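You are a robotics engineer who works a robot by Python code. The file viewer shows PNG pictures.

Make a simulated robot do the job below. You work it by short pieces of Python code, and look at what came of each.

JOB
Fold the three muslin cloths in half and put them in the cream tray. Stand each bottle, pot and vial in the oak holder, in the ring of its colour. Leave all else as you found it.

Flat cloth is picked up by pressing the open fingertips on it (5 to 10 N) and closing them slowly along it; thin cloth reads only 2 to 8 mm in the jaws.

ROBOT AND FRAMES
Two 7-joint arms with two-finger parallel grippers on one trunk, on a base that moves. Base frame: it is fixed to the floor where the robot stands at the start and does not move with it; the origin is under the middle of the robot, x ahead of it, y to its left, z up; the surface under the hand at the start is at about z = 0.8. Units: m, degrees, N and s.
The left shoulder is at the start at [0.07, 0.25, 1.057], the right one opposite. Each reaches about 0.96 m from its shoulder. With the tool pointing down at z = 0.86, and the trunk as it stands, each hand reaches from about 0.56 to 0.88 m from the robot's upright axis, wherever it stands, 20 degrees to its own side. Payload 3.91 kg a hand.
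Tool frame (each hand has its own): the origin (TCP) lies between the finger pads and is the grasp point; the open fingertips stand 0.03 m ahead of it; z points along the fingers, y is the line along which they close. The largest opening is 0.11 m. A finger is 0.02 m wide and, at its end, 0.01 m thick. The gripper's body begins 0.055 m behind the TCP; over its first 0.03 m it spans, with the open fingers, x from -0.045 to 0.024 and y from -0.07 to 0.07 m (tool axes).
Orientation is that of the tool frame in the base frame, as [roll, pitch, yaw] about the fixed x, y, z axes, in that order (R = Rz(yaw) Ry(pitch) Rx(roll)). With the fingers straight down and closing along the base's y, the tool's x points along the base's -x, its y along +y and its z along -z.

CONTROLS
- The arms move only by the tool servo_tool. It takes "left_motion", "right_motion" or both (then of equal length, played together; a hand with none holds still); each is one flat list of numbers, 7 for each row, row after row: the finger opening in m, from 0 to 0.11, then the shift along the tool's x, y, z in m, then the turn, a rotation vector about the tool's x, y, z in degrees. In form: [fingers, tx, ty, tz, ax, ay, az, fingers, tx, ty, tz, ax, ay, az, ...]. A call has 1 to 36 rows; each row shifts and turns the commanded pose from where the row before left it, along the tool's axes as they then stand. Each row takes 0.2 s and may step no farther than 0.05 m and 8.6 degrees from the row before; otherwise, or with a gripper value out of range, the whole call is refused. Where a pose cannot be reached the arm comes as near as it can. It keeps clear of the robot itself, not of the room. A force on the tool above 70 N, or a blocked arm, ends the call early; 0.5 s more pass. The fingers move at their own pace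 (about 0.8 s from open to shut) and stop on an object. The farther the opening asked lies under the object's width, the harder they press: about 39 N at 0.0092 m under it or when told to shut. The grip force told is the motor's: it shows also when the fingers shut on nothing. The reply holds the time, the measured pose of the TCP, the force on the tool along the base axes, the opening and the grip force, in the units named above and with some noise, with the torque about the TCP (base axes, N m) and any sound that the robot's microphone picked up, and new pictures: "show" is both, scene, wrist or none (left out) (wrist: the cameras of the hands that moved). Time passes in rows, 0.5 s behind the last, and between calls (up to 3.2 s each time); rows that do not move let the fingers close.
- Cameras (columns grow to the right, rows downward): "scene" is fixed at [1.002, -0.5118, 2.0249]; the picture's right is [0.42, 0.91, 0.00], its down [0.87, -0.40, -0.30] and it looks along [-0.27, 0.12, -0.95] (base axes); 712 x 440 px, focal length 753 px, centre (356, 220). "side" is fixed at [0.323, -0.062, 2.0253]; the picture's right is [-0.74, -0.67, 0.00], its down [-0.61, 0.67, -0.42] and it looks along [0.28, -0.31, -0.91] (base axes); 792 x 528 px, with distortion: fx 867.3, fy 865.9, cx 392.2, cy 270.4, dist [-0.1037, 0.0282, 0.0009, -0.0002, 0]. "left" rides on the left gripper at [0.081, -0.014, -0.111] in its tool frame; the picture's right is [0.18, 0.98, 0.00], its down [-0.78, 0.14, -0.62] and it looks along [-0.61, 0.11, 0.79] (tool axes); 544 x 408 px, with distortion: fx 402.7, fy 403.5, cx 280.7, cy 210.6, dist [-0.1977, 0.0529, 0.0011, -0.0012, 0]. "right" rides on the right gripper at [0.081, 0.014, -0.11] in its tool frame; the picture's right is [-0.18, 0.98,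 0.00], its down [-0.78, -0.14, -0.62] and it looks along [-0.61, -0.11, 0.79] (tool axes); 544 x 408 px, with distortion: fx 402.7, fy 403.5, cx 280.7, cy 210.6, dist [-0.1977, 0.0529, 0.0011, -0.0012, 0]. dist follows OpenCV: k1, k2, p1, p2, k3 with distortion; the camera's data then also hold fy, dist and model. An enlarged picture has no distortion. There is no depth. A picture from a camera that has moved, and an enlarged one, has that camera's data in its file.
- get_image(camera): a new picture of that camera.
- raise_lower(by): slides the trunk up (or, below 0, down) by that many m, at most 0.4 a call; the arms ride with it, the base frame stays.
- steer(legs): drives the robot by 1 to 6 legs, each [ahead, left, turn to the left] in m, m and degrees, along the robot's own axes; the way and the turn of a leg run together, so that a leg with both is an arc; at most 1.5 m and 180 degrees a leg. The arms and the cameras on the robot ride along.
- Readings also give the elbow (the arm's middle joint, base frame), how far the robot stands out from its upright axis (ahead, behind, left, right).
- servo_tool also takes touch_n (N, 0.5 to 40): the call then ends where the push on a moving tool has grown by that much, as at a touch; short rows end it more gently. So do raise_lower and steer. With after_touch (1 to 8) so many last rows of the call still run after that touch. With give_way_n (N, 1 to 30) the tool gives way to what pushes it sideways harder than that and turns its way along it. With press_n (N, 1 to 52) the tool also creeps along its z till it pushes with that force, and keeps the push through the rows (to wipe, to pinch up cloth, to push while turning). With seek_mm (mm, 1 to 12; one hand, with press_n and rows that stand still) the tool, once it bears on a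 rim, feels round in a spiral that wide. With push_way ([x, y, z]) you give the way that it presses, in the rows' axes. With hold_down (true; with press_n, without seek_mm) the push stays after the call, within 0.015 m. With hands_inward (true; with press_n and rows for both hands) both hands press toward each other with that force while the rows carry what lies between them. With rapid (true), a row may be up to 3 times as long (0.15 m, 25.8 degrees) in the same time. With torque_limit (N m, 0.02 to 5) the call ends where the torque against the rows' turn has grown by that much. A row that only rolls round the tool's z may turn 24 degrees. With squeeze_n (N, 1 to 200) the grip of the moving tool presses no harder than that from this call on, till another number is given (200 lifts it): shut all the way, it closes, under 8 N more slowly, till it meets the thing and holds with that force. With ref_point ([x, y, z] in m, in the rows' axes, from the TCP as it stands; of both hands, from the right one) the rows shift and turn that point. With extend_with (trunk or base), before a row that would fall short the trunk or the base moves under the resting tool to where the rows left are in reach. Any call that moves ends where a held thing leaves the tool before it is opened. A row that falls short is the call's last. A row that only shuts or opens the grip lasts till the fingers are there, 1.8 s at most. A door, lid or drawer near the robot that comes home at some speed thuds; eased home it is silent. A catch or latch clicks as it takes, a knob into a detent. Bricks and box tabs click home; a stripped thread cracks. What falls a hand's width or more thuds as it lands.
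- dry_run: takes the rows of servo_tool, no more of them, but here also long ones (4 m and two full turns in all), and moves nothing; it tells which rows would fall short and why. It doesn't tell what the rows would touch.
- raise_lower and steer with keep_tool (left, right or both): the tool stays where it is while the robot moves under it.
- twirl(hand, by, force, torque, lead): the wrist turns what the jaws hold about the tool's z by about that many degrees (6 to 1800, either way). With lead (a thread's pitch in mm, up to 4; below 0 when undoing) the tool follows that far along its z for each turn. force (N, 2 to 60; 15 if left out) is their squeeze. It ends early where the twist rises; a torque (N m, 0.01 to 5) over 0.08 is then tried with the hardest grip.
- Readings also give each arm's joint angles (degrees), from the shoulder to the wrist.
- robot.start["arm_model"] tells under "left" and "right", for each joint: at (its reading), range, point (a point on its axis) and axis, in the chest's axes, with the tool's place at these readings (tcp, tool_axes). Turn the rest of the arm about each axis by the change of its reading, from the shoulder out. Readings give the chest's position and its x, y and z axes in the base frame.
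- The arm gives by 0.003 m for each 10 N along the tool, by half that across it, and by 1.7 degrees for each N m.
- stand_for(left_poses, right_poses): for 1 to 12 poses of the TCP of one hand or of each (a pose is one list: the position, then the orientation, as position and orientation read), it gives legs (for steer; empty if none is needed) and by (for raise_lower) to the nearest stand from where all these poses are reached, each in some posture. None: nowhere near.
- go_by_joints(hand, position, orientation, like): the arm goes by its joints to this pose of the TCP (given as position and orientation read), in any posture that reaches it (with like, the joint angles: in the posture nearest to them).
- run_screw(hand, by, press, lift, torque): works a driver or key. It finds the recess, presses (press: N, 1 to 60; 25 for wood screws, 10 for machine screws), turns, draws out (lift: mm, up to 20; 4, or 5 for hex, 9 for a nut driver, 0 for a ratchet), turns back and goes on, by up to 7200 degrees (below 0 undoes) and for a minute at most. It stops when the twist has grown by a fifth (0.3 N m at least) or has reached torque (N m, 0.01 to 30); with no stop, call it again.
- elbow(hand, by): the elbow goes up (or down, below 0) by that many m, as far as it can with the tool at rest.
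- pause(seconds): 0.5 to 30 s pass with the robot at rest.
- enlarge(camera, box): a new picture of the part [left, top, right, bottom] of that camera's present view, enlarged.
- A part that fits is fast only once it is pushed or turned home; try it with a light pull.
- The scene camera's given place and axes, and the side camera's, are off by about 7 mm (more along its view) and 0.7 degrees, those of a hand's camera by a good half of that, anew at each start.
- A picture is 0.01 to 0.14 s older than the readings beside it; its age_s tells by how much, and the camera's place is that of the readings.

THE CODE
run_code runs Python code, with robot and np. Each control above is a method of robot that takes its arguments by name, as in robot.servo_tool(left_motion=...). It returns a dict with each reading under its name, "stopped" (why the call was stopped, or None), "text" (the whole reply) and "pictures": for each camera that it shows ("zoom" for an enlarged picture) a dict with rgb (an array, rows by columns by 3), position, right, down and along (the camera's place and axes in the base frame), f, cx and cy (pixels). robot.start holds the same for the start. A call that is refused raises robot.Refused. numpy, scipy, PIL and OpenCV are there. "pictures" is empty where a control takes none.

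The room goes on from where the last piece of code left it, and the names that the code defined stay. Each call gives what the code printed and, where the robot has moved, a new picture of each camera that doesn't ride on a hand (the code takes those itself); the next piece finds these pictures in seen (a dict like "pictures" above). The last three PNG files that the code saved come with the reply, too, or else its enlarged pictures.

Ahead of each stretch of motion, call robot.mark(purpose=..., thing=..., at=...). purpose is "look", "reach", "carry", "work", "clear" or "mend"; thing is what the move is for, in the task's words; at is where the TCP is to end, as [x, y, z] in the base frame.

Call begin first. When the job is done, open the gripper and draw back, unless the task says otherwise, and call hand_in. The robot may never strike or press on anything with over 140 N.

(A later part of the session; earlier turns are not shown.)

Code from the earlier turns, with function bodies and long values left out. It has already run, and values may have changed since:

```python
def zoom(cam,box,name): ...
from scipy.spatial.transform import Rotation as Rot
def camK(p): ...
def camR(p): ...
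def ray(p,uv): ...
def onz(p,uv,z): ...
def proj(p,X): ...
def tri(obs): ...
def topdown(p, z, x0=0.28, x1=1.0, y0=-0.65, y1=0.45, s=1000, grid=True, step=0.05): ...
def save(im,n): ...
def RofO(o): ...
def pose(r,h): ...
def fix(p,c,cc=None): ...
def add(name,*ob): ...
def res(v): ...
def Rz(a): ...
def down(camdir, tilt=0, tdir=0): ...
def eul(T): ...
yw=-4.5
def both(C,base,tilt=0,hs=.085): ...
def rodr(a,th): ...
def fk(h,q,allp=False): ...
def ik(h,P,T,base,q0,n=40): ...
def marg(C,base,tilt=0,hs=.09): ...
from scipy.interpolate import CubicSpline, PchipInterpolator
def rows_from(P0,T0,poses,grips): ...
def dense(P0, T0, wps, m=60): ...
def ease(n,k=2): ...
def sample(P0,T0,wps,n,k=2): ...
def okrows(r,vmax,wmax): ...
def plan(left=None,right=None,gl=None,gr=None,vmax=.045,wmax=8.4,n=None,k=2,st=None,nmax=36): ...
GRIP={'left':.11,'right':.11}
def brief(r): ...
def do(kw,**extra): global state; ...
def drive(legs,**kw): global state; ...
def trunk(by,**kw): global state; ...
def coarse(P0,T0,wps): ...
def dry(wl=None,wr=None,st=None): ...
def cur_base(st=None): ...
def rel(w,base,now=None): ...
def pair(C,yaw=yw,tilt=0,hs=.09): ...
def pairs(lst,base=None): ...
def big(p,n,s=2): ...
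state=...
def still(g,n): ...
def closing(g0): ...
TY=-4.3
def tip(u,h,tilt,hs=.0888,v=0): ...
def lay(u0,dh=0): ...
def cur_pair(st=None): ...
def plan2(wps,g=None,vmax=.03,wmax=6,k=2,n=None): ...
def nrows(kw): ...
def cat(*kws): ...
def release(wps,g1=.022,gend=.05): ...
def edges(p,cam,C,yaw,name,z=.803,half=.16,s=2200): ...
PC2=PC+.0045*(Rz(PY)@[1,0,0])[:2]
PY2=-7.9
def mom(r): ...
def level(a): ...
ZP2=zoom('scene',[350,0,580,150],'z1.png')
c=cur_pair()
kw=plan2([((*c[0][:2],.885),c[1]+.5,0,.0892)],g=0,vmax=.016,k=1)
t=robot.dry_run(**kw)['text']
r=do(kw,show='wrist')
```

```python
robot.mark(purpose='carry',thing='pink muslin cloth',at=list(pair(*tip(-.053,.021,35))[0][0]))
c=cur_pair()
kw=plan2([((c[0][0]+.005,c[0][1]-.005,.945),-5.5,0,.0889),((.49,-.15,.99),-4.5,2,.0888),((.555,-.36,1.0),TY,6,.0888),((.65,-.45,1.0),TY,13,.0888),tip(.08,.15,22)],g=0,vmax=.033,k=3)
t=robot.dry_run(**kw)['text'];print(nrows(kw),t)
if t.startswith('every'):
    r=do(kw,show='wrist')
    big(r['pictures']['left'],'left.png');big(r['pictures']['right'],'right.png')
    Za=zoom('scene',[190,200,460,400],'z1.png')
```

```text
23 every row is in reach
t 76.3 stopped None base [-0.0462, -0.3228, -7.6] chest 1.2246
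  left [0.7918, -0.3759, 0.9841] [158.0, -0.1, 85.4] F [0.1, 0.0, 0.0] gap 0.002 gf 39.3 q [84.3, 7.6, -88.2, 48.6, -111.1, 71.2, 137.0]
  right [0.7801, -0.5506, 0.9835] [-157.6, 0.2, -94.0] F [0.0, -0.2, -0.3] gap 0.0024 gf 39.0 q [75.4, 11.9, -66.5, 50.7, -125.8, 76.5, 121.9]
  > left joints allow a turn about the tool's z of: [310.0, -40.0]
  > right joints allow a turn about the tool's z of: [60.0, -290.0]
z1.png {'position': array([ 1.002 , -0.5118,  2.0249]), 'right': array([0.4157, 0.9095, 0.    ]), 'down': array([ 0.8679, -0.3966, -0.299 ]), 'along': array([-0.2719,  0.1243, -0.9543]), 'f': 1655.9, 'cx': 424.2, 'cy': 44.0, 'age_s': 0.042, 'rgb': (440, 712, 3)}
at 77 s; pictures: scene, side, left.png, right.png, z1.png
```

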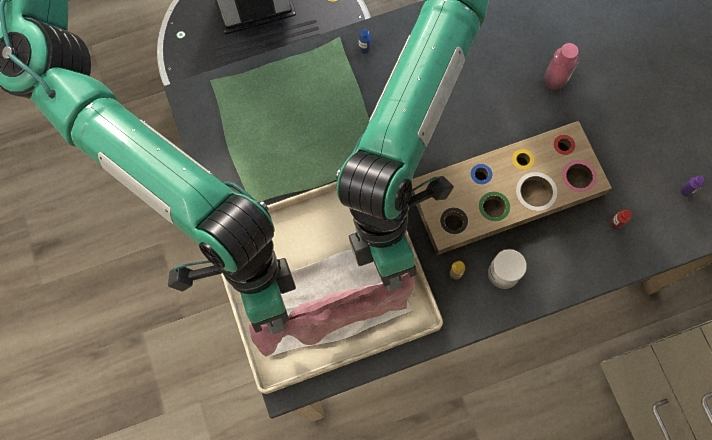

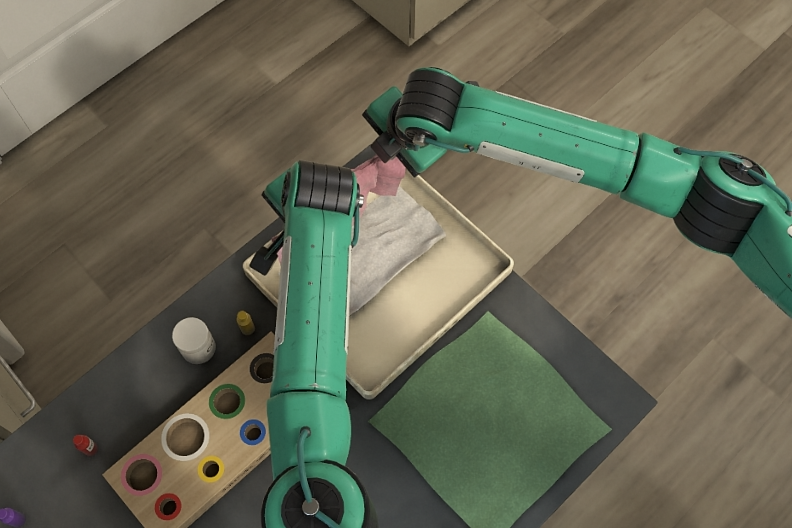

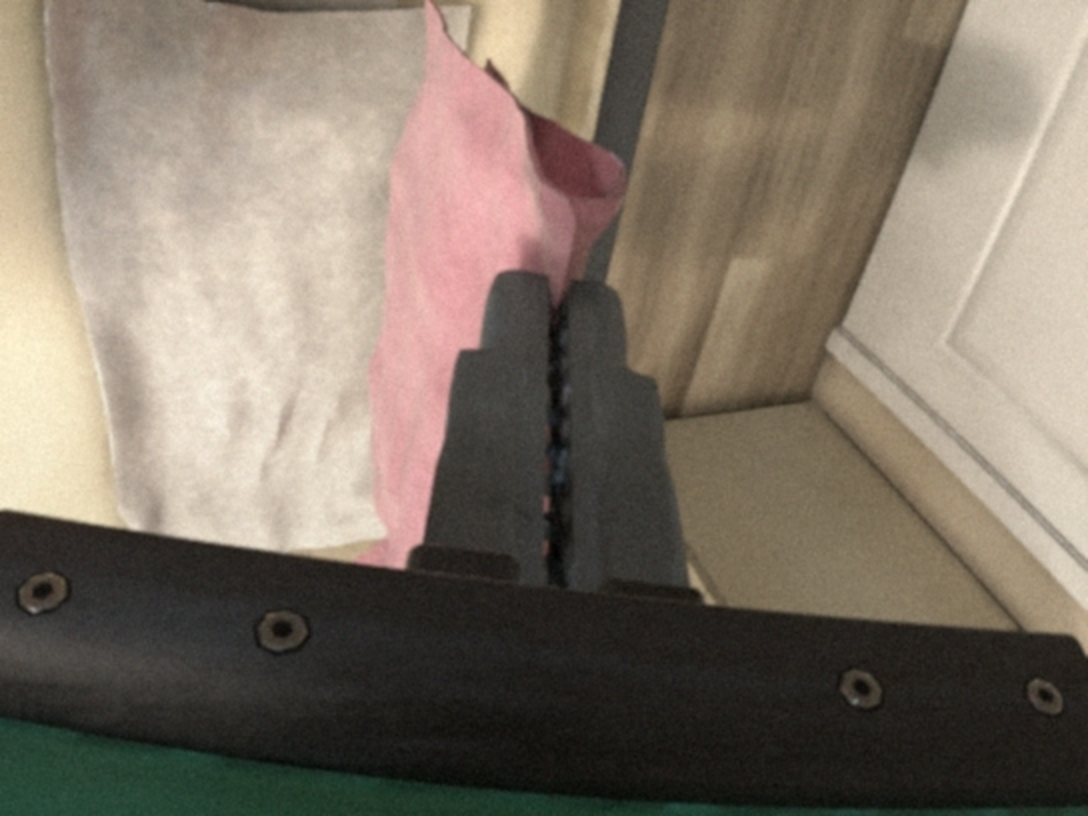

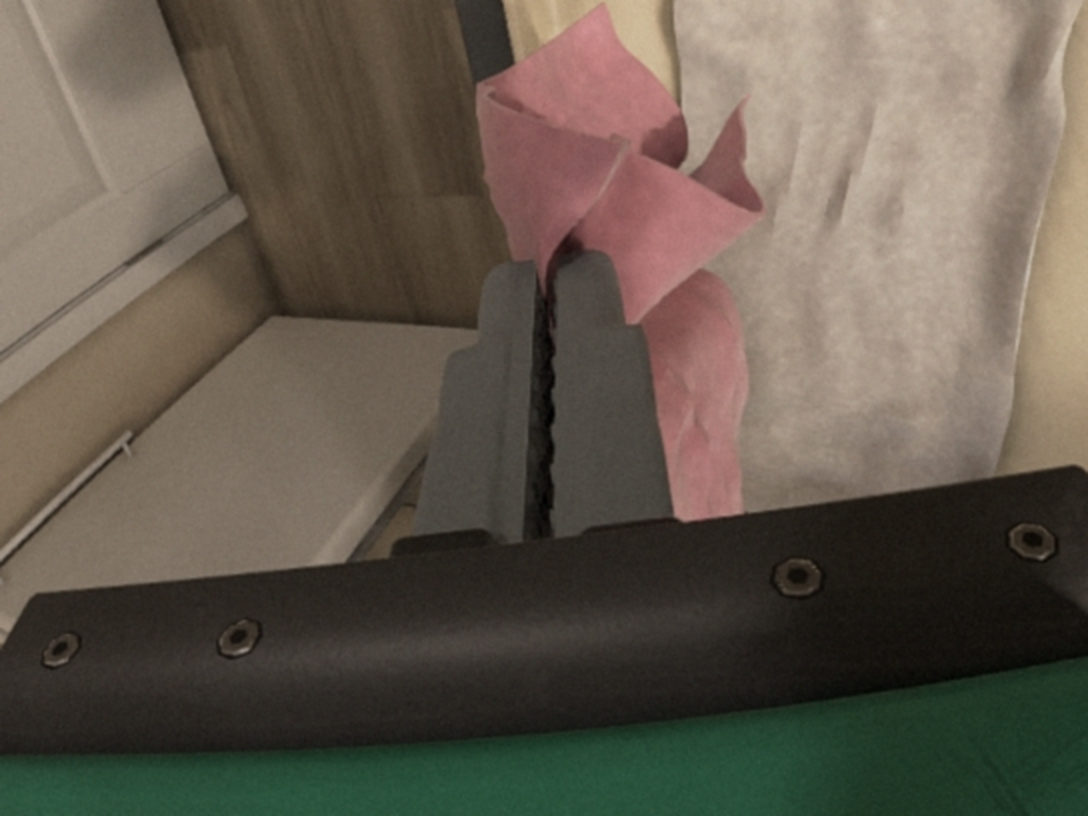

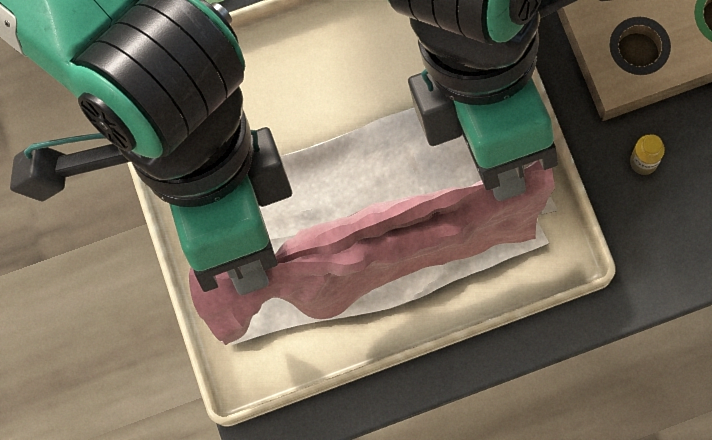

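```python
H=.0897
kw=plan2([tip(.076,.124,25,H),tip(.042,.096,28,H),tip(-.004,.058,32,H),tip(-.053,.021,35,H)],g=0,vmax=.014,k=2)
t=robot.dry_run(**kw)['text'];print(nrows(kw),t)
if t.startswith('every'):
    r=do(kw,show='wrist');print(cur_pair())
    big(r['pictures']['left'],'left.png');big(r['pictures']['right'],'right.png')
    Za=zoom('scene',[190,200,460,400],'z1.png')
```

```text
16 every row is in reach
t 80.8 stopped None base [-0.0462, -0.3228, -7.6] chest 1.2254
  left [0.6542, -0.3638, 0.8496] [145.1, 0.2, 86.0] F [-0.2, -0.3, 0.1] gap 0.002 gf 38.5 q [71.8, 20.3, -96.7, 85.0, -142.5, 67.6, 173.0]
  right [0.6405, -0.542, 0.8509] [-145.4, -0.3, -94.5] F [0.3, 0.3, -0.3] gap 0.0024 gf 39.2 q [55.7, 28.6, -72.3, 88.3, -148.9, 68.8, 148.2]
  > left joints allow a turn about the tool's z of: [360.0, -20.0]
  > right joints allow a turn about the tool's z of: [40.0, -360.0]
(array([ 0.6473, -0.4529,  0.8502]), np.float64(-4.396246625240669), np.float64(34.750204192956026), np.float64(0.08936528968229221))
z1.png {'position': array([ 1.002 , -0.5118,  2.0249]), 'right': array([0.4157, 0.9095, 0.    ]), 'down': array([ 0.8679, -0.3966, -0.299 ]), 'along': array([-0.2719,  0.1243, -0.9543]), 'f': 1655.9, 'cx': 424.2, 'cy': 44.0, 'age_s': 0.03, 'rgb': (440, 712, 3)}
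at 81 s; pictures: scene, side, left.png, right.png, z1.png
```

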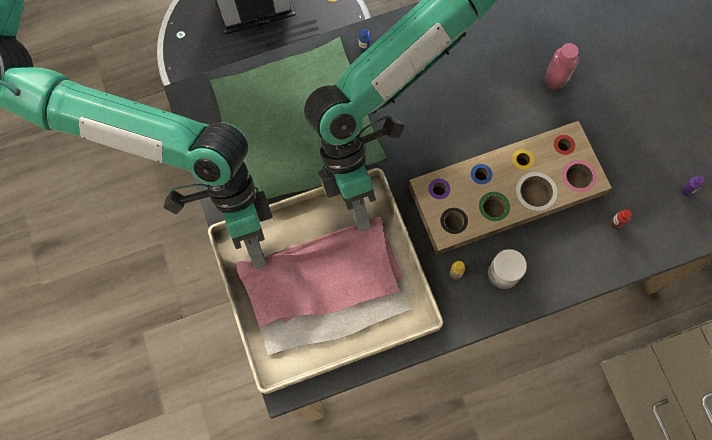

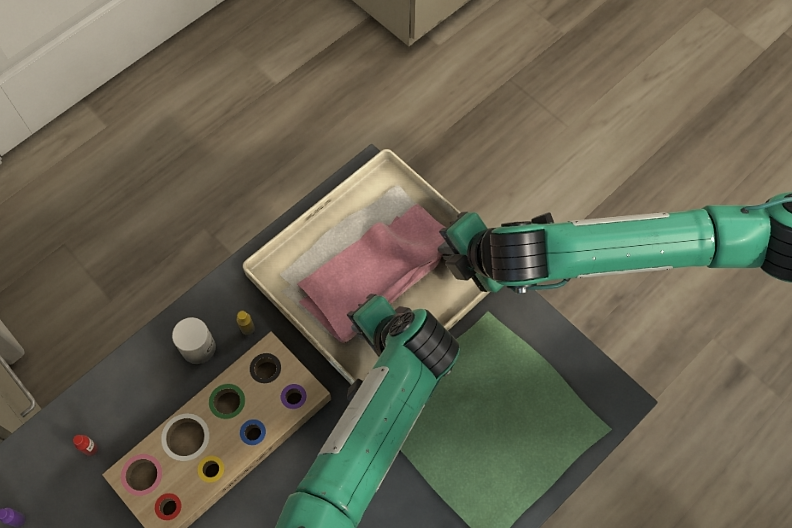

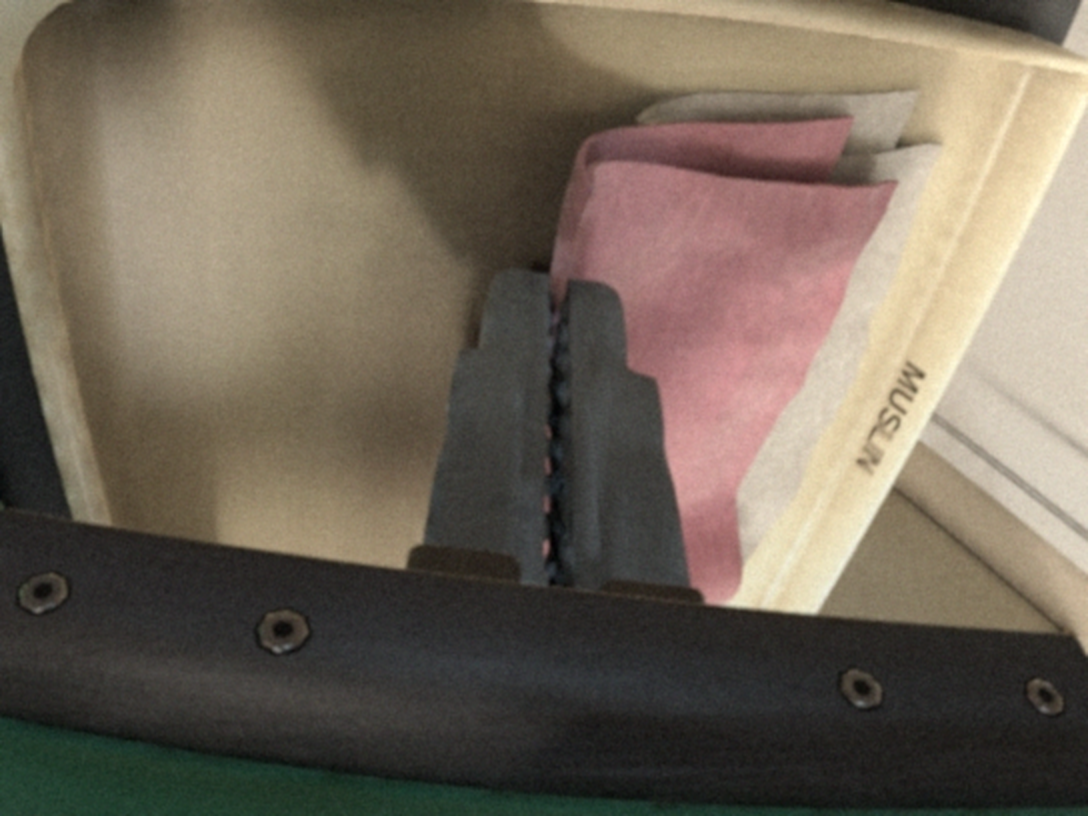

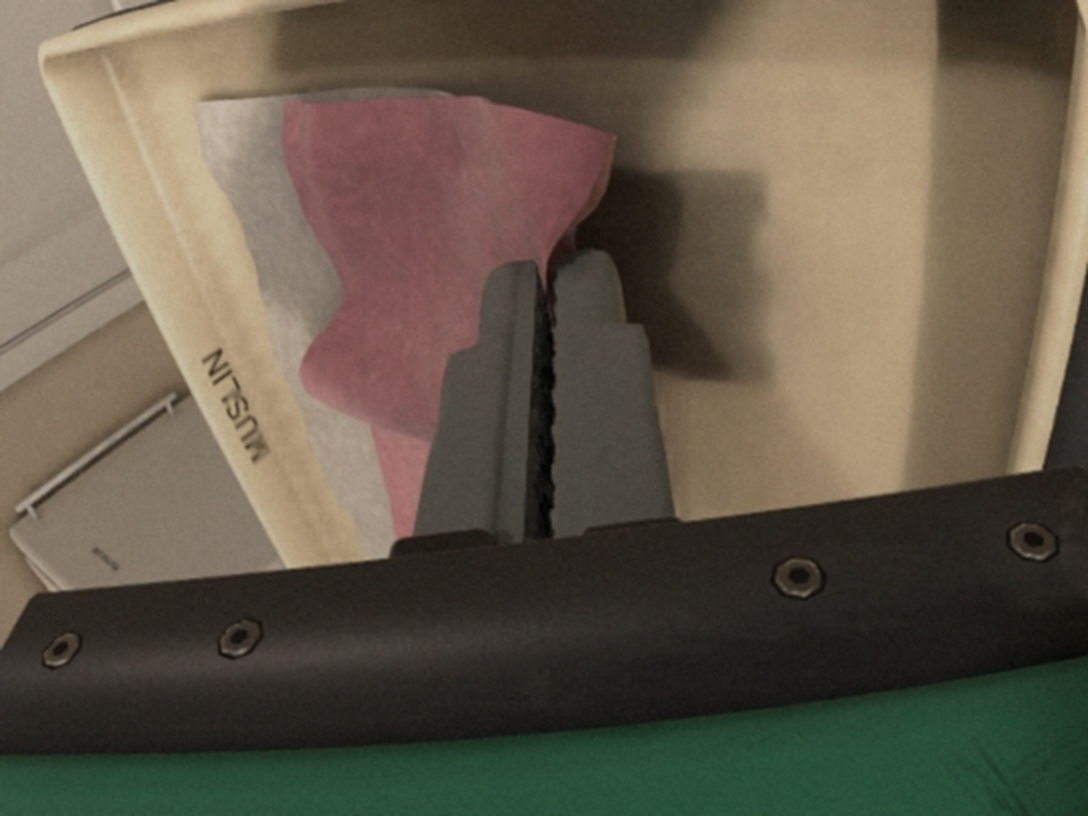

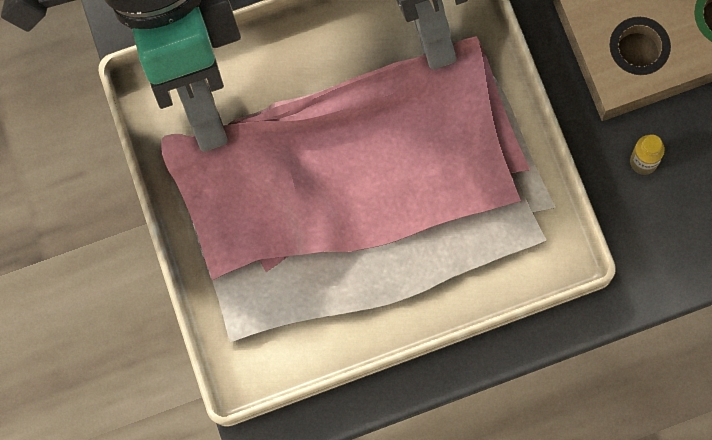

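```python
Za=zoom('scene',[225,240,345,335],'z1.png');Zb=zoom('side',[340,185,470,295],'z2.png');Zc=zoom('right',[100,20,350,280],'z3.png')
for uv in((213,278),(268,271),(521,202),(528,170)): print(onz(fix(dict(Za,f=1655.9,cx=424.2,cy=44.0),'scene'),uv,.815))
```

```text
z1.png {'position': array([ 1.002 , -0.5118,  2.0249]), 'right': array([0.4157, 0.9095, 0.    ]), 'down': array([ 0.8679, -0.3966, -0.299 ]), 'along': array([-0.2719,  0.1243, -0.9543]), 'f': 3486.2, 'cx': 684.8, 'cy': -92.6, 'age_s': 0.03, 'rgb': (440, 712, 3)}
z2.png {'position': array([ 0.323 , -0.062 ,  2.0253]), 'right': array([-0.7391, -0.6736,  0.    ]), 'down': array([-0.6124,  0.6721, -0.4163]), 'along': array([ 0.2804, -0.3077, -0.9092]), 'f': 4113.8, 'cx': 335.1, 'cy': 406.5, 'age_s': 0.038, 'rgb': (524, 792, 3)}
z3.png {'position': array([ 0.56  , -0.6159,  0.9332]), 'right': array([-0.7935,  0.2384, -0.5599]), 'down': array([-0.1726,  0.7941,  0.5827]), 'along': array([ 0.5836,  0.559 , -0.589 ]), 'f': 587.0, 'cx': 362.5, 'cy': 303.9, 'age_s': 0.042, 'rgb': (410, 544, 3)}
[ 0.7491 -0.5814  0.815 ]
[ 0.761  -0.5429  0.815 ]
[ 0.7913 -0.3535  0.815 ]
[ 0.7716 -0.3384  0.815 ]
at 81 s; pictures: z1.png, z2.png, z3.png
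```

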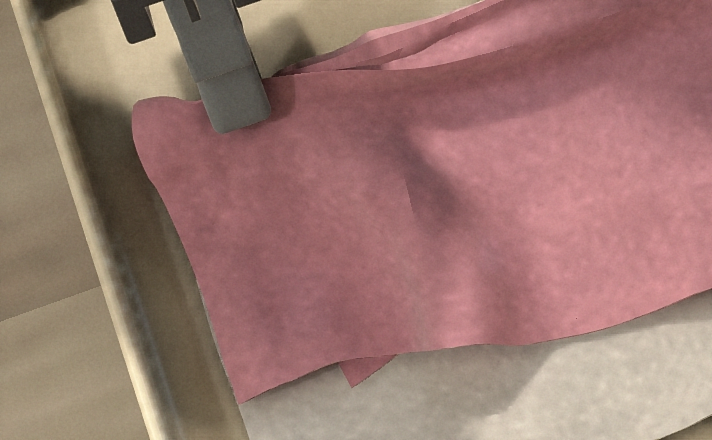

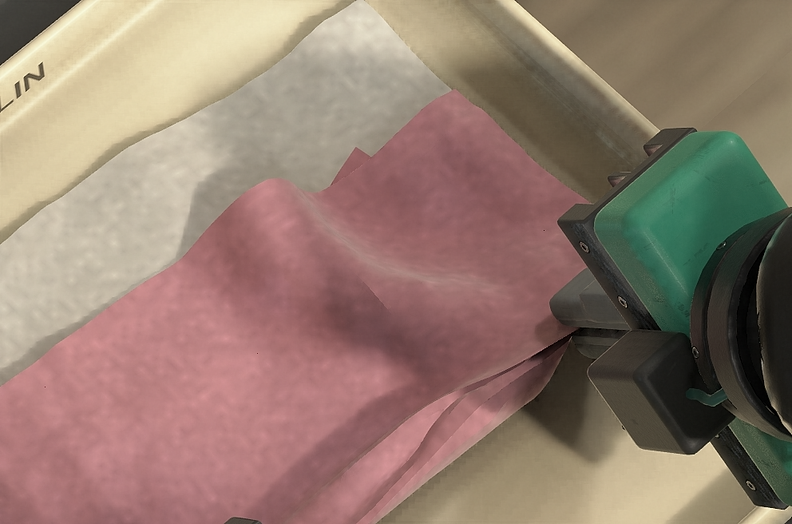

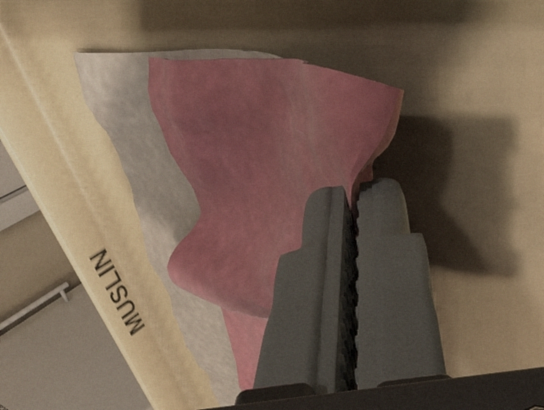

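```python
def pair(C,yaw=yw,tilt=0,hs=.09,roll=0):
    e=Rz(yaw)@[0,1,0];C=np.array(C,float)
    TR=down(yaw-90,tilt,yaw);PR=C-hs*e
    TR2=TR@Rot.from_euler('y',roll,degrees=True).as_matrix()
    PR=PR+.025*TR[:,2]-.025*TR2[:,2]
    return (C+hs*e,down(yaw+90,tilt,yaw)),(PR,TR2)
ROLL=0.
def cur_pair(st=None):
    st=st or state
    (a,A),(b,B)=pose(st,'left'),pose(st,'right')
    B0=B@Rot.from_euler('y',-ROLL,degrees=True).as_matrix();b=b+.025*B[:,2]-.025*B0[:,2];d=a-b
    yaw=np.degrees(np.arctan2(-d[0],d[1]));z=(A[:,2]+B0[:,2])/2
    tilt=np.degrees(np.arctan2(z@(Rz(yaw)@[1,0,0]),-z[2]))
    return ((a+b)/2,yaw,tilt,np.linalg.norm(d)/2,ROLL)
def plan2(wps,g=None,vmax=.03,wmax=6,k=2,n=None):
    W=[cur_pair()]+list(wps)
    V=np.array([[*w[0],w[1],w[2],w[3],w[4] if len(w)>4 else 0] for w in W],float)
    d=[max(np.linalg.norm(V[i+1,:3]-V[i,:3])/vmax,abs(V[i+1,[3,4,6]]-V[i,[3,4,6]]).max()/wmax,1e-3) for i in range(len(W)-1)]
    s=np.r_[0,np.cumsum(d)];f=PchipInterpolator(s,V)
    for nn in ([n] if n else range(2,100)):
        u=ease(nn,k)*s[-1];ps=[pair(v[:3],*v[3:]) for v in f(np.clip(u,0,s[-1]))]
        gs=[(GRIP['left'] if g is None else (g(i/nn) if callable(g) else g)) for i in range(1,nn+1)]
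        kw={h+'_motion':rows_from(*pose(state,h),[p[j] for p in ps],gs) for j,h in enumerate(('left','right'))}
        if n or all(okrows(r,min(.05,vmax*1.1),min(8.5,wmax*1.1)) for r in kw.values()): return kw
robot.mark(purpose='mend',thing='pink muslin cloth',at=list(pair(*tip(.085,.15,22))[0][0]))
H=.091
kw=plan2([(*tip(-.02,.07,31,.0903),3),(*tip(.03,.125,26,H),8),(*tip(.085,.152,22,H),11)],g=0,vmax=.02,k=2)
t=robot.dry_run(**kw)['text'];print(nrows(kw),t)
if t.startswith('every'):
    r=do(kw,show='wrist');ROLL=11.;print(cur_pair())
    big(r['pictures']['right'],'right.png')
    Za=zoom('scene',[225,240,445,380],'z1.png');Zb=zoom('side',[270,130,470,295],'z2.png')
```

```text
12 every row is in reach
t 83.7 stopped None base [-0.0463, -0.3228, -7.6] chest 1.2251
  left [0.7982, -0.3743, 0.9861] [157.4, 0.1, 85.6] F [-0.5, -3.0, 0.1] gap 0.002 gf 38.8 q [83.2, 7.1, -85.1, 47.1, -113.8, 71.8, 135.8]
  right [0.7849, -0.5492, 0.9858] [-157.0, -9.6, -98.3] F [0.3, 2.9, -0.3] gap 0.0024 gf 38.7 q [77.3, 7.6, -70.0, 46.2, -133.1, 80.7, 125.6]
  > left joints allow a turn about the tool's z of: [300.0, -40.0]
  > right joints allow a turn about the tool's z of: [50.0, -300.0]
(array([ 0.7913, -0.4641,  0.9861]), np.float64(-4.396275964268653), np.float64(22.629210625824676), np.float64(0.09008999620421247), 11.0)
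z1.png {'position': array([ 1.002 , -0.5118,  2.0249]), 'right': array([0.4157, 0.9095, 0.    ]), 'down': array([ 0.8679, -0.3966, -0.299 ]), 'along': array([-0.2719,  0.1243, -0.9543]), 'f': 2365.6, 'cx': 422.0, 'cy': -62.9, 'age_s': 0.018, 'rgb': (440, 712, 3)}
z2.png {'position': array([ 0.323 , -0.062 ,  2.0253]), 'right': array([-0.7391, -0.6736,  0.    ]), 'down': array([-0.6124,  0.6721, -0.4163]), 'along': array([ 0.2804, -0.3077, -0.9092]), 'f': 2735.4, 'cx': 466.5, 'cy': 445.8, 'age_s': 0.026, 'rgb': (524, 792, 3)}
at 84 s; pictures: scene, side, right.png, z1.png, z2.png
```

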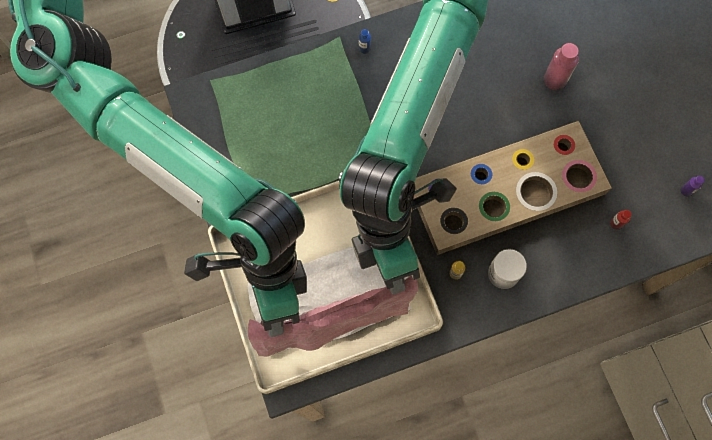

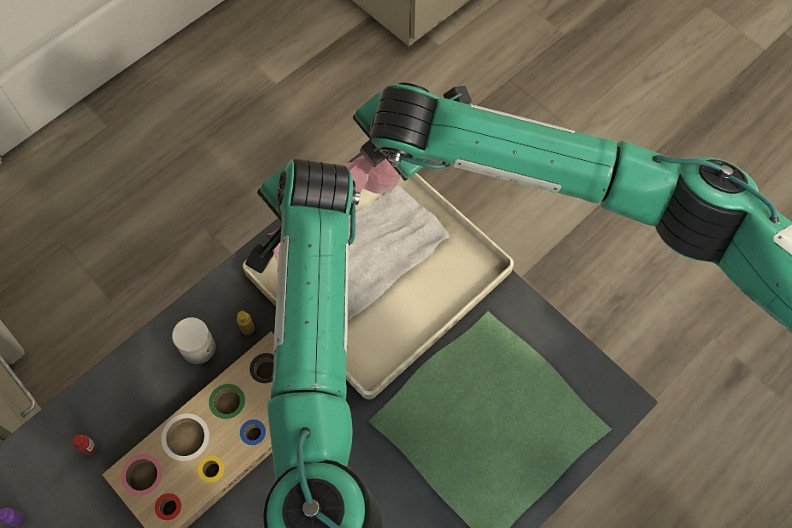

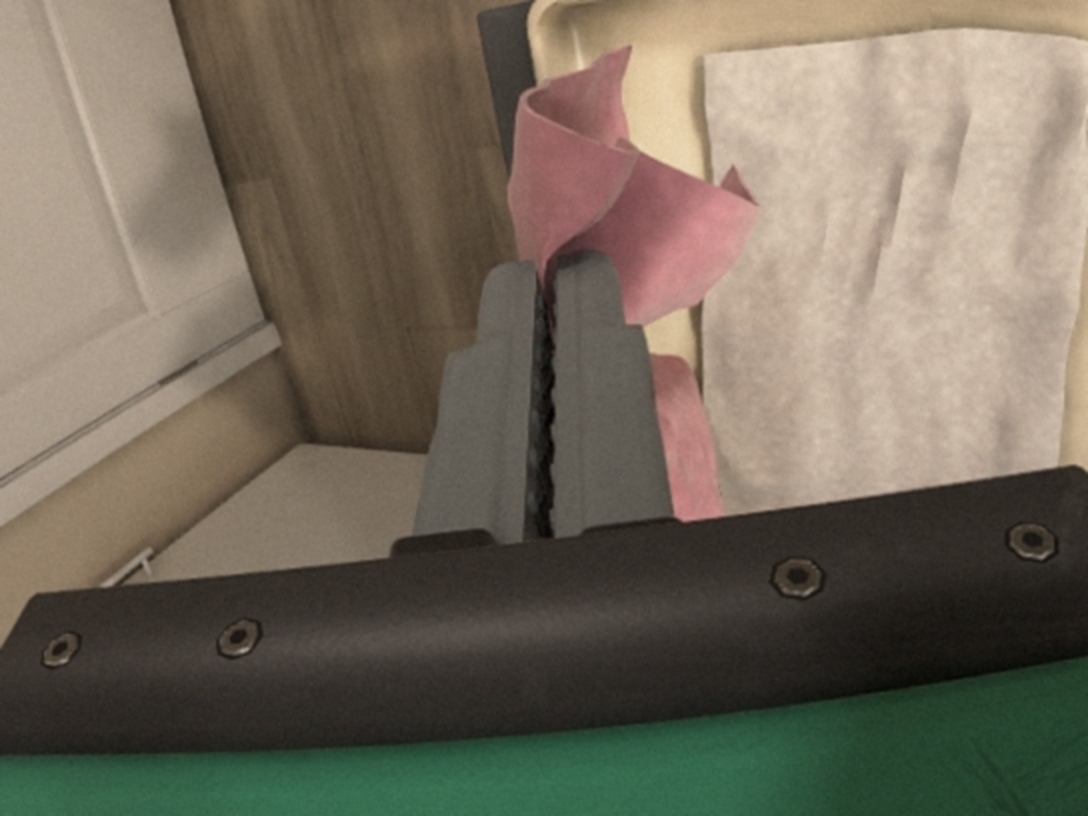

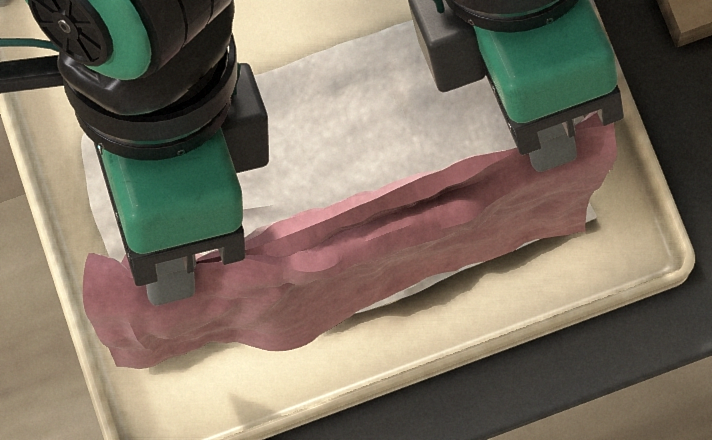

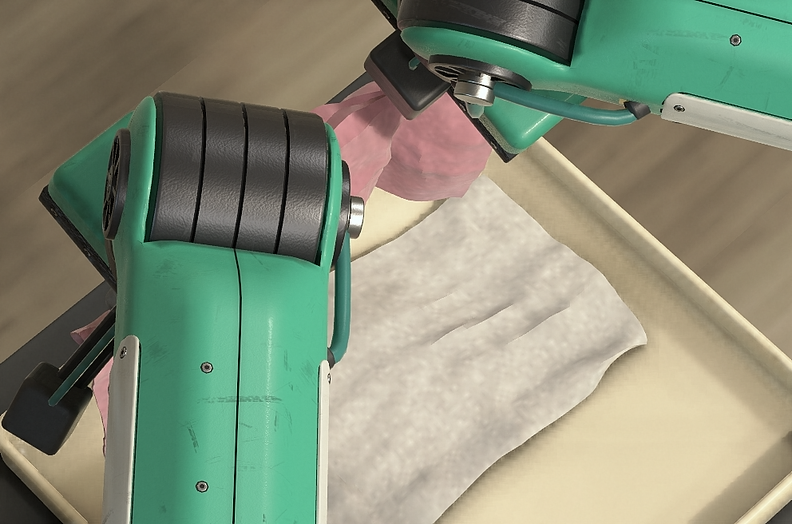

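```python
H=.0905
for te in (-15,-8,0,5):
  for ue in (.035,.02):
    kw=plan2([(*tip(-.02,.152,10,H),8),(*tip(ue-.135,.145,0,H),6)],g=0,vmax=.03,k=2)
    l,r_=pairs([(*tip(-.02,.152,10,H),8),(*tip(ue-.135,.145,0,H),6),(*tip(ue-.128,.118,te*.3,H),6),(*tip(ue-.053,.06,te*.7,H),6),(*tip(ue,.026,te,H),6),(*tip(ue+.012,.05,te,H),4)])
    print(te,ue,dry(l,r_))
```

```text
-15 0.035 left hand would fall short: row 5, 6 (row 5: joint 4 at its end (1 is at the shoulder); short by 0.054 m and 3.0 degrees; no clear posture reaches the last pose from here; it does with the base 0.2 m ahead and 0.0 to the left; with extend_with the robot looks for a place from which the rows are in reach)
right hand would fall short: row 5, 6 (row 5: the arm is stretched; short by 0.054 m and 3.0 degrees; no clear posture reaches the last pose from here; it does with the base 0.2 m ahead and 0.0 to the left; with extend_with the robot looks for a place from which the rows are in reach)
-15 0.02 left hand would fall short: row 5, 6 (row 5: the arm is stretched; short by 0.041 m and 3.0 degrees; no clear posture reaches the last pose from here; it does with the base 0.1 m ahead and 0.0 to the left and the trunk moved by -0.15; with extend_with the robot looks for a place from which the rows are in reach)
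right hand would fall short: row 5, 6 (row 5: the arm is stretched; short by 0.041 m and 3.0 degrees; no clear posture reaches the last pose from here; it does with the base 0.1 m ahead and 0.0 to the left and the trunk moved by -0.15; with extend_with the robot looks for a place from which the rows are in reach)
-8 0.035 left hand would fall short: row 5, 6 (row 5: the arm is stretched; short by 0.034 m and 1.0 degrees; no clear posture reaches the last pose from here; it does with the base 0.1 m ahead and 0.0 to the left; with extend_with the robot looks for a place from which the rows are in reach)
right hand would fall short: row 5, 6 (row 5: the arm is stretched; short by 0.034 m and 1.0 degrees; no clear posture reaches the last pose from here; it does with the base 0.1 m ahead and 0.0 to the left and the trunk moved by -0.15; with extend_with the robot looks for a place from which the rows are in reach)
-8 0.02 left hand would fall short: row 5, 6 (row 5: joint 4 at its end (1 is at the shoulder); short by 0.02 m and 1.0 degrees; no clear posture reaches the last pose from here; it does with the base 0.1 m ahead and 0.0 to the left; it does with the tool turned by [-2.0, -30.0, 0.0] degrees about the base axes; with extend_with the robot looks for a place from which the rows are in reach)
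right hand would fall short: row 5, 6 (row 5: the arm is stretched; short by 0.02 m and 1.0 degrees; no clear posture reaches the last pose from here; it does with the base 0.1 m ahead and 0.0 to the left; it does with the tool turned by [-2.0, -30.0, 2.0] degrees about the base axes; with extend_with the robot looks for a place from which the rows are in reach)
0 0.035 left hand would fall short: row 5, 6 (row 5: the arm is stretched; short by 0.006 m and 0.0 degrees; the last pose is in reach with the trunk moved by -0.1 m; with extend_with the robot looks for a place from which the rows are in reach)
right hand would fall short: row 5, 6 (row 5: joint 4 at its end (1 is at the shoulder); short by 0.006 m and 0.0 degrees; the last pose is in reach with the trunk moved by -0.1 m; with extend_with the robot looks for a place from which the rows are in reach)
0 0.02 every row is in reach
5 0.035 every row is in reach
5 0.02 every row is in reach
at 85 s; pictures: scene, side
```

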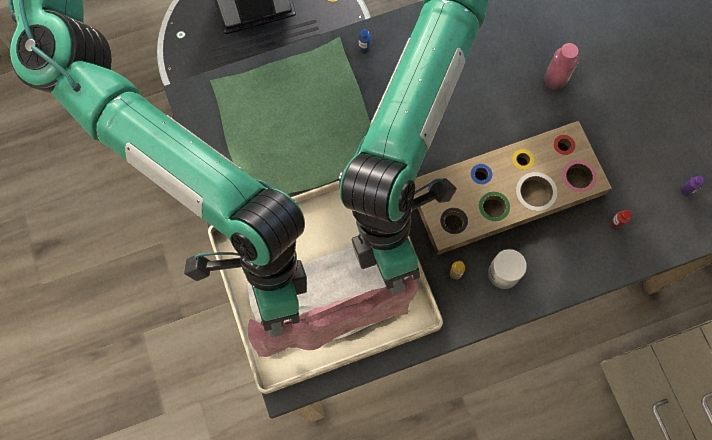

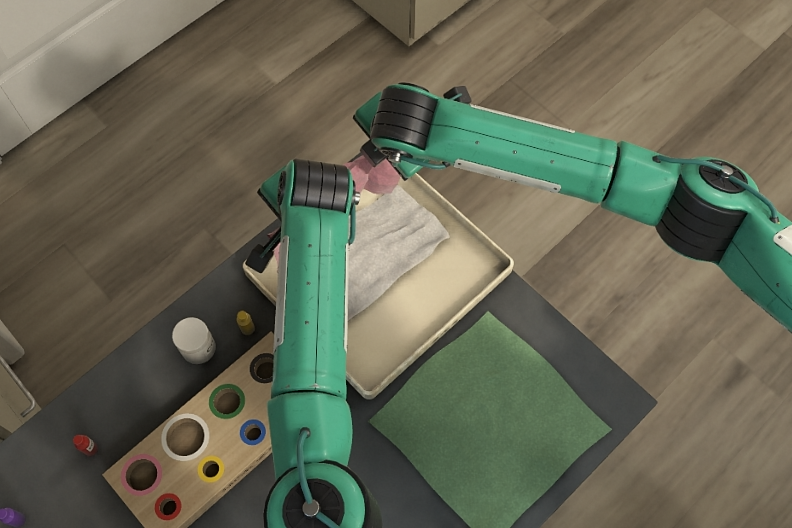

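```python
H=.0905;ue=.016
robot.mark(purpose='mend',thing='pink muslin cloth',at=list(pair(*tip(ue,.024,0))[0][0]))
kw=plan2([(*tip(-.03,.155,10,H),10),(*tip(-.113,.146,0,H),9)],g=0,vmax=.025,k=3)
t=robot.dry_run(**kw)['text'];print(nrows(kw),t)
if t.startswith('every'):
    r=do(kw);ROLL=9.
    kw=plan2([(*tip(-.110,.120,0,H),9),(*tip(-.078,.093,0,H),8),(*tip(-.033,.058,0,H),6),(*tip(ue,.024,0,H),3)],g=0,vmax=.014,k=2)
    t=robot.dry_run(**kw)['text'];print(nrows(kw),t)
    if t.startswith('every'):
        r=do(kw,show='wrist');ROLL=3.;print(cur_pair())
        big(r['pictures']['left'],'left.png');big(r['pictures']['right'],'right.png')
        Zb=zoom('side',[270,160,510,390],'z2.png')
```

```text
10 every row is in reach
t 87.5 stopped None base [-0.0462, -0.3228, -7.6] chest 1.2254
  left [0.6122, -0.3588, 0.9823] [-179.8, -0.2, 85.6] F [-0.2, -2.4, -0.1] gap 0.002 gf 39.0 q [81.0, 19.2, -83.7, 79.9, -99.1, 91.9, 153.2]
  right [0.5991, -0.5353, 0.9825] [-180.0, -9.0, -94.4] F [0.6, 2.1, -0.3] gap 0.0024 gf 39.1 q [75.7, 23.0, -75.6, 81.2, -110.2, 103.3, 141.7]
  > left joints allow a turn about the tool's z of: [320.0, -20.0]
  > right joints allow a turn about the tool's z of: [30.0, -310.0]
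16 every row is in reach
t 91.4 stopped None base [-0.0463, -0.3228, -7.6] chest 1.2252
  left [0.7407, -0.3695, 0.858] [-179.9, 0.4, 85.6] F [-0.4, -3.4, 0.0] gap 0.002 gf 38.8 q [75.1, -0.5, -85.3, 29.5, -101.3, 79.0, 123.5]
  right [0.7267, -0.5482, 0.8565] [179.7, -3.2, -94.6] F [0.3, 3.2, -0.1] gap 0.0024 gf 38.8 q [72.9, 3.6, -76.6, 30.7, -112.1, 82.8, 114.0]
  > left joints allow a turn about the tool's z of: [290.0, -50.0]
  > right joints allow a turn about the tool's z of: [60.0, -280.0]
(array([ 0.7336, -0.4595,  0.8573]), np.float64(-4.480536571927852), np.float64(-0.19972442930949924), np.float64(0.09028087328110498), 3.0)
z2.png {'position': array([ 0.323 , -0.062 ,  2.0253]), 'right': array([-0.7391, -0.6736,  0.    ]), 'down': array([-0.6124,  0.6721, -0.4163]), 'along': array([ 0.2804, -0.3077, -0.9092]), 'f': 1964.6, 'cx': 400.8, 'cy': 251.4, 'age_s': 0.051, 'rgb': (524, 792, 3)}
at 91 s; pictures: scene, side, left.png, right.png, z2.png
```

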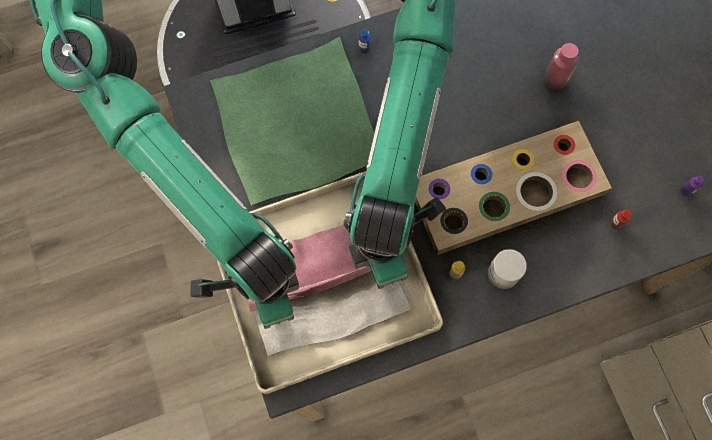

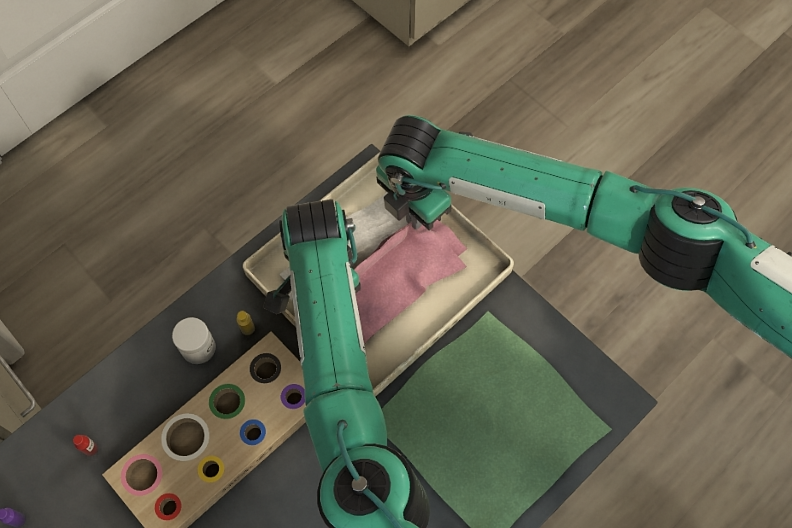

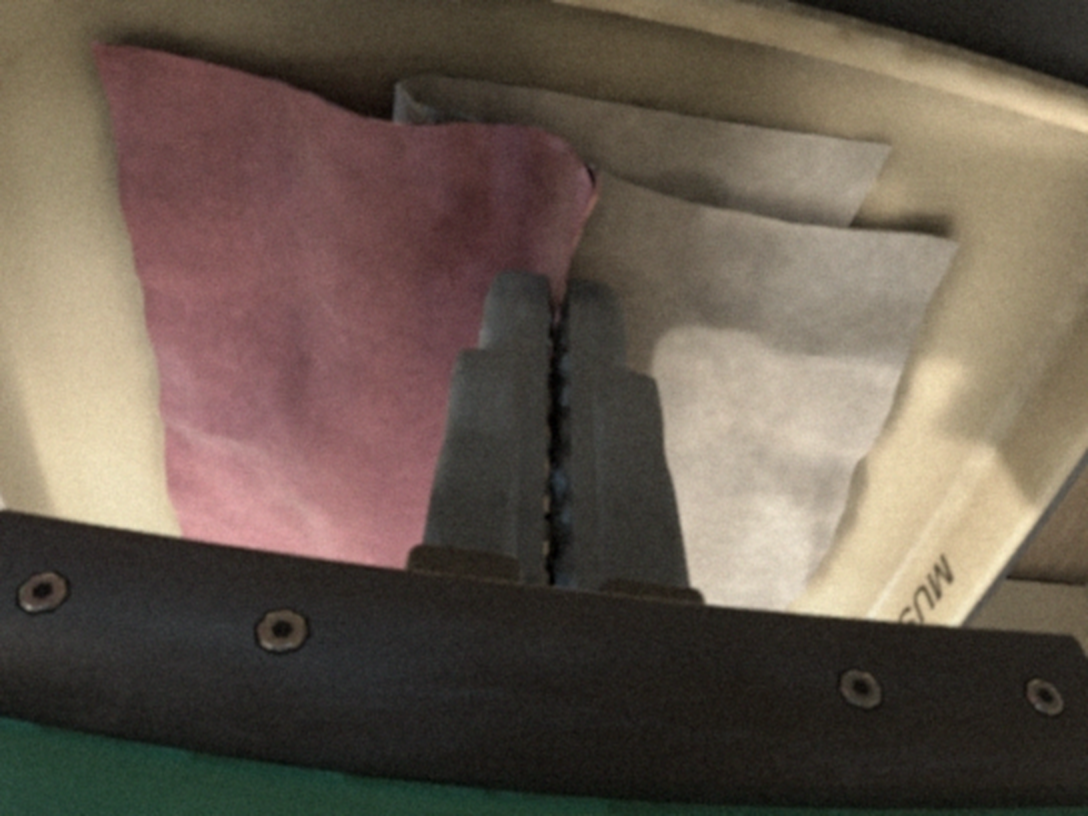

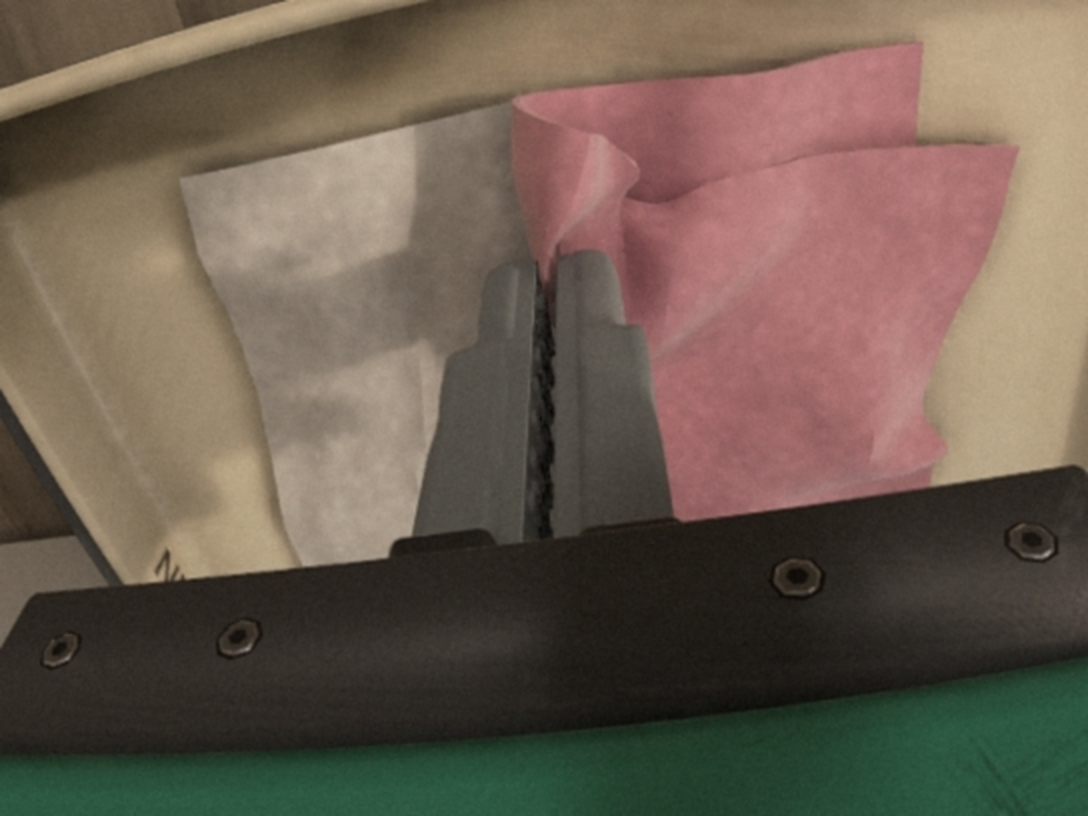

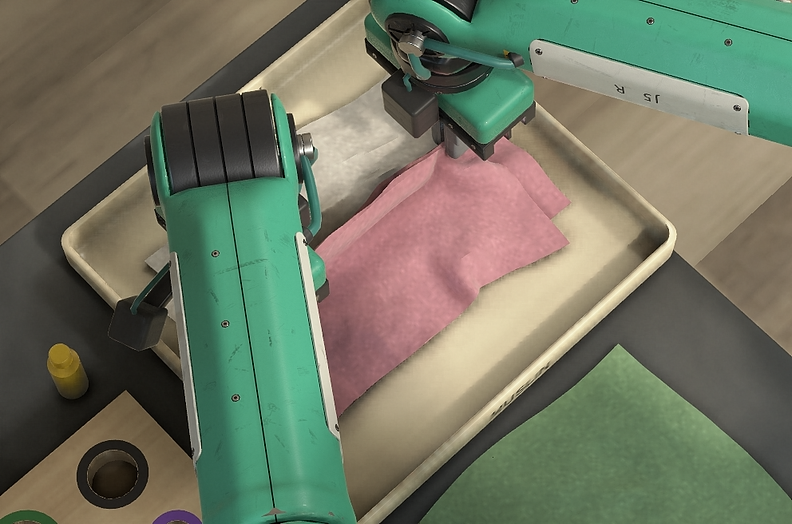

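```python
robot.mark(purpose='clear',thing='pink muslin cloth',at=[.44,-.28,.92])
k1=plan2([(*tip(.038,.026,7,.0903),1)],g=.016,n=3,k=1)
r=do(cat(dict(left_motion=still(.016,1),right_motion=still(.016,1)),k1));ROLL=1.
GC3=np.array([.4365,-.387]);GY3=-4.4
kw=plan2([tip(.036,.07,8,.091),tip(-.06,.125,6,.095),((.48,-.395,.945),GY3,1,.1),((*GC3,.925),GY3,0,.102)],g=lambda u:min(.05,.016+max(0,u-.2)*.08),vmax=.04,k=2)
t=robot.dry_run(**kw)['text'];print(nrows(kw),t)
if t.startswith('every'):
    robot.mark(purpose='reach',thing='green muslin cloth',at=list(pair((*GC3,.831),GY3,0,.102)[0][0]))
    r=do(kw,show='wrist');ROLL=0.
    Za=zoom('scene',[200,170,450,395],'z1.png')
    save(topdown(fix(Za,'scene'),.812,x0=.56,x1=.88,y0=-.63,y1=-.28,s=2400),'t2.png')
    save(np.hstack([edges(r['pictures'][h],h,GC3,GY3,'') for h in('left','right')]),'t1.png')
```

```text
t 93.6 stopped None base [-0.0463, -0.3228, -7.6] chest 1.2252
  left [0.7589, -0.3687, 0.8612] [173.2, -0.2, 85.8] F [-0.1, -0.1, 0.1] gap 0.016 gf 0.0 q [75.5, 1.2, -87.0, 33.1, -104.7, 73.7, 126.7]
  right [0.7453, -0.5512, 0.8616] [-173.3, -0.9, -93.9] F [0.0, -0.1, -0.1] gap 0.016 gf 0.1 q [72.5, 6.3, -76.2, 35.0, -113.4, 76.5, 115.1]
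  > left joints allow a turn about the tool's z of: [290.0, -40.0]
  > right joints allow a turn about the tool's z of: [60.0, -280.0]
13 every row is in reach
t 97.4 stopped None base [-0.0463, -0.3228, -7.6] chest 1.2246
  left [0.4442, -0.2862, 0.9238] [179.9, -0.3, 85.8] F [0.0, -0.2, 0.0] gap 0.0492 gf 0.0 q [69.4, 34.8, -83.6, 115.5, -107.9, 92.5, 172.7]
  right [0.4287, -0.4876, 0.9232] [-179.5, 0.0, -94.6] F [0.0, 0.0, -0.2] gap 0.0492 gf 0.1 q [63.6, 33.3, -76.3, 113.8, -111.4, 97.1, 163.7]
  > left joints allow a turn about the tool's z of: [350.0, 0.0]
  > right joints allow a turn about the tool's z of: [20.0, -340.0]
z1.png {'position': array([ 1.002 , -0.5118,  2.0249]), 'right': array([0.4157, 0.9095, 0.    ]), 'down': array([ 0.8679, -0.3966, -0.299 ]), 'along': array([-0.2719,  0.1243, -0.9543]), 'f': 1472.0, 'cx': 416.6, 'cy': 97.8, 'age_s': 0.034, 'rgb': (440, 712, 3)}
at 97 s; pictures: scene, side, z1.png, t2.png, t1.png
```

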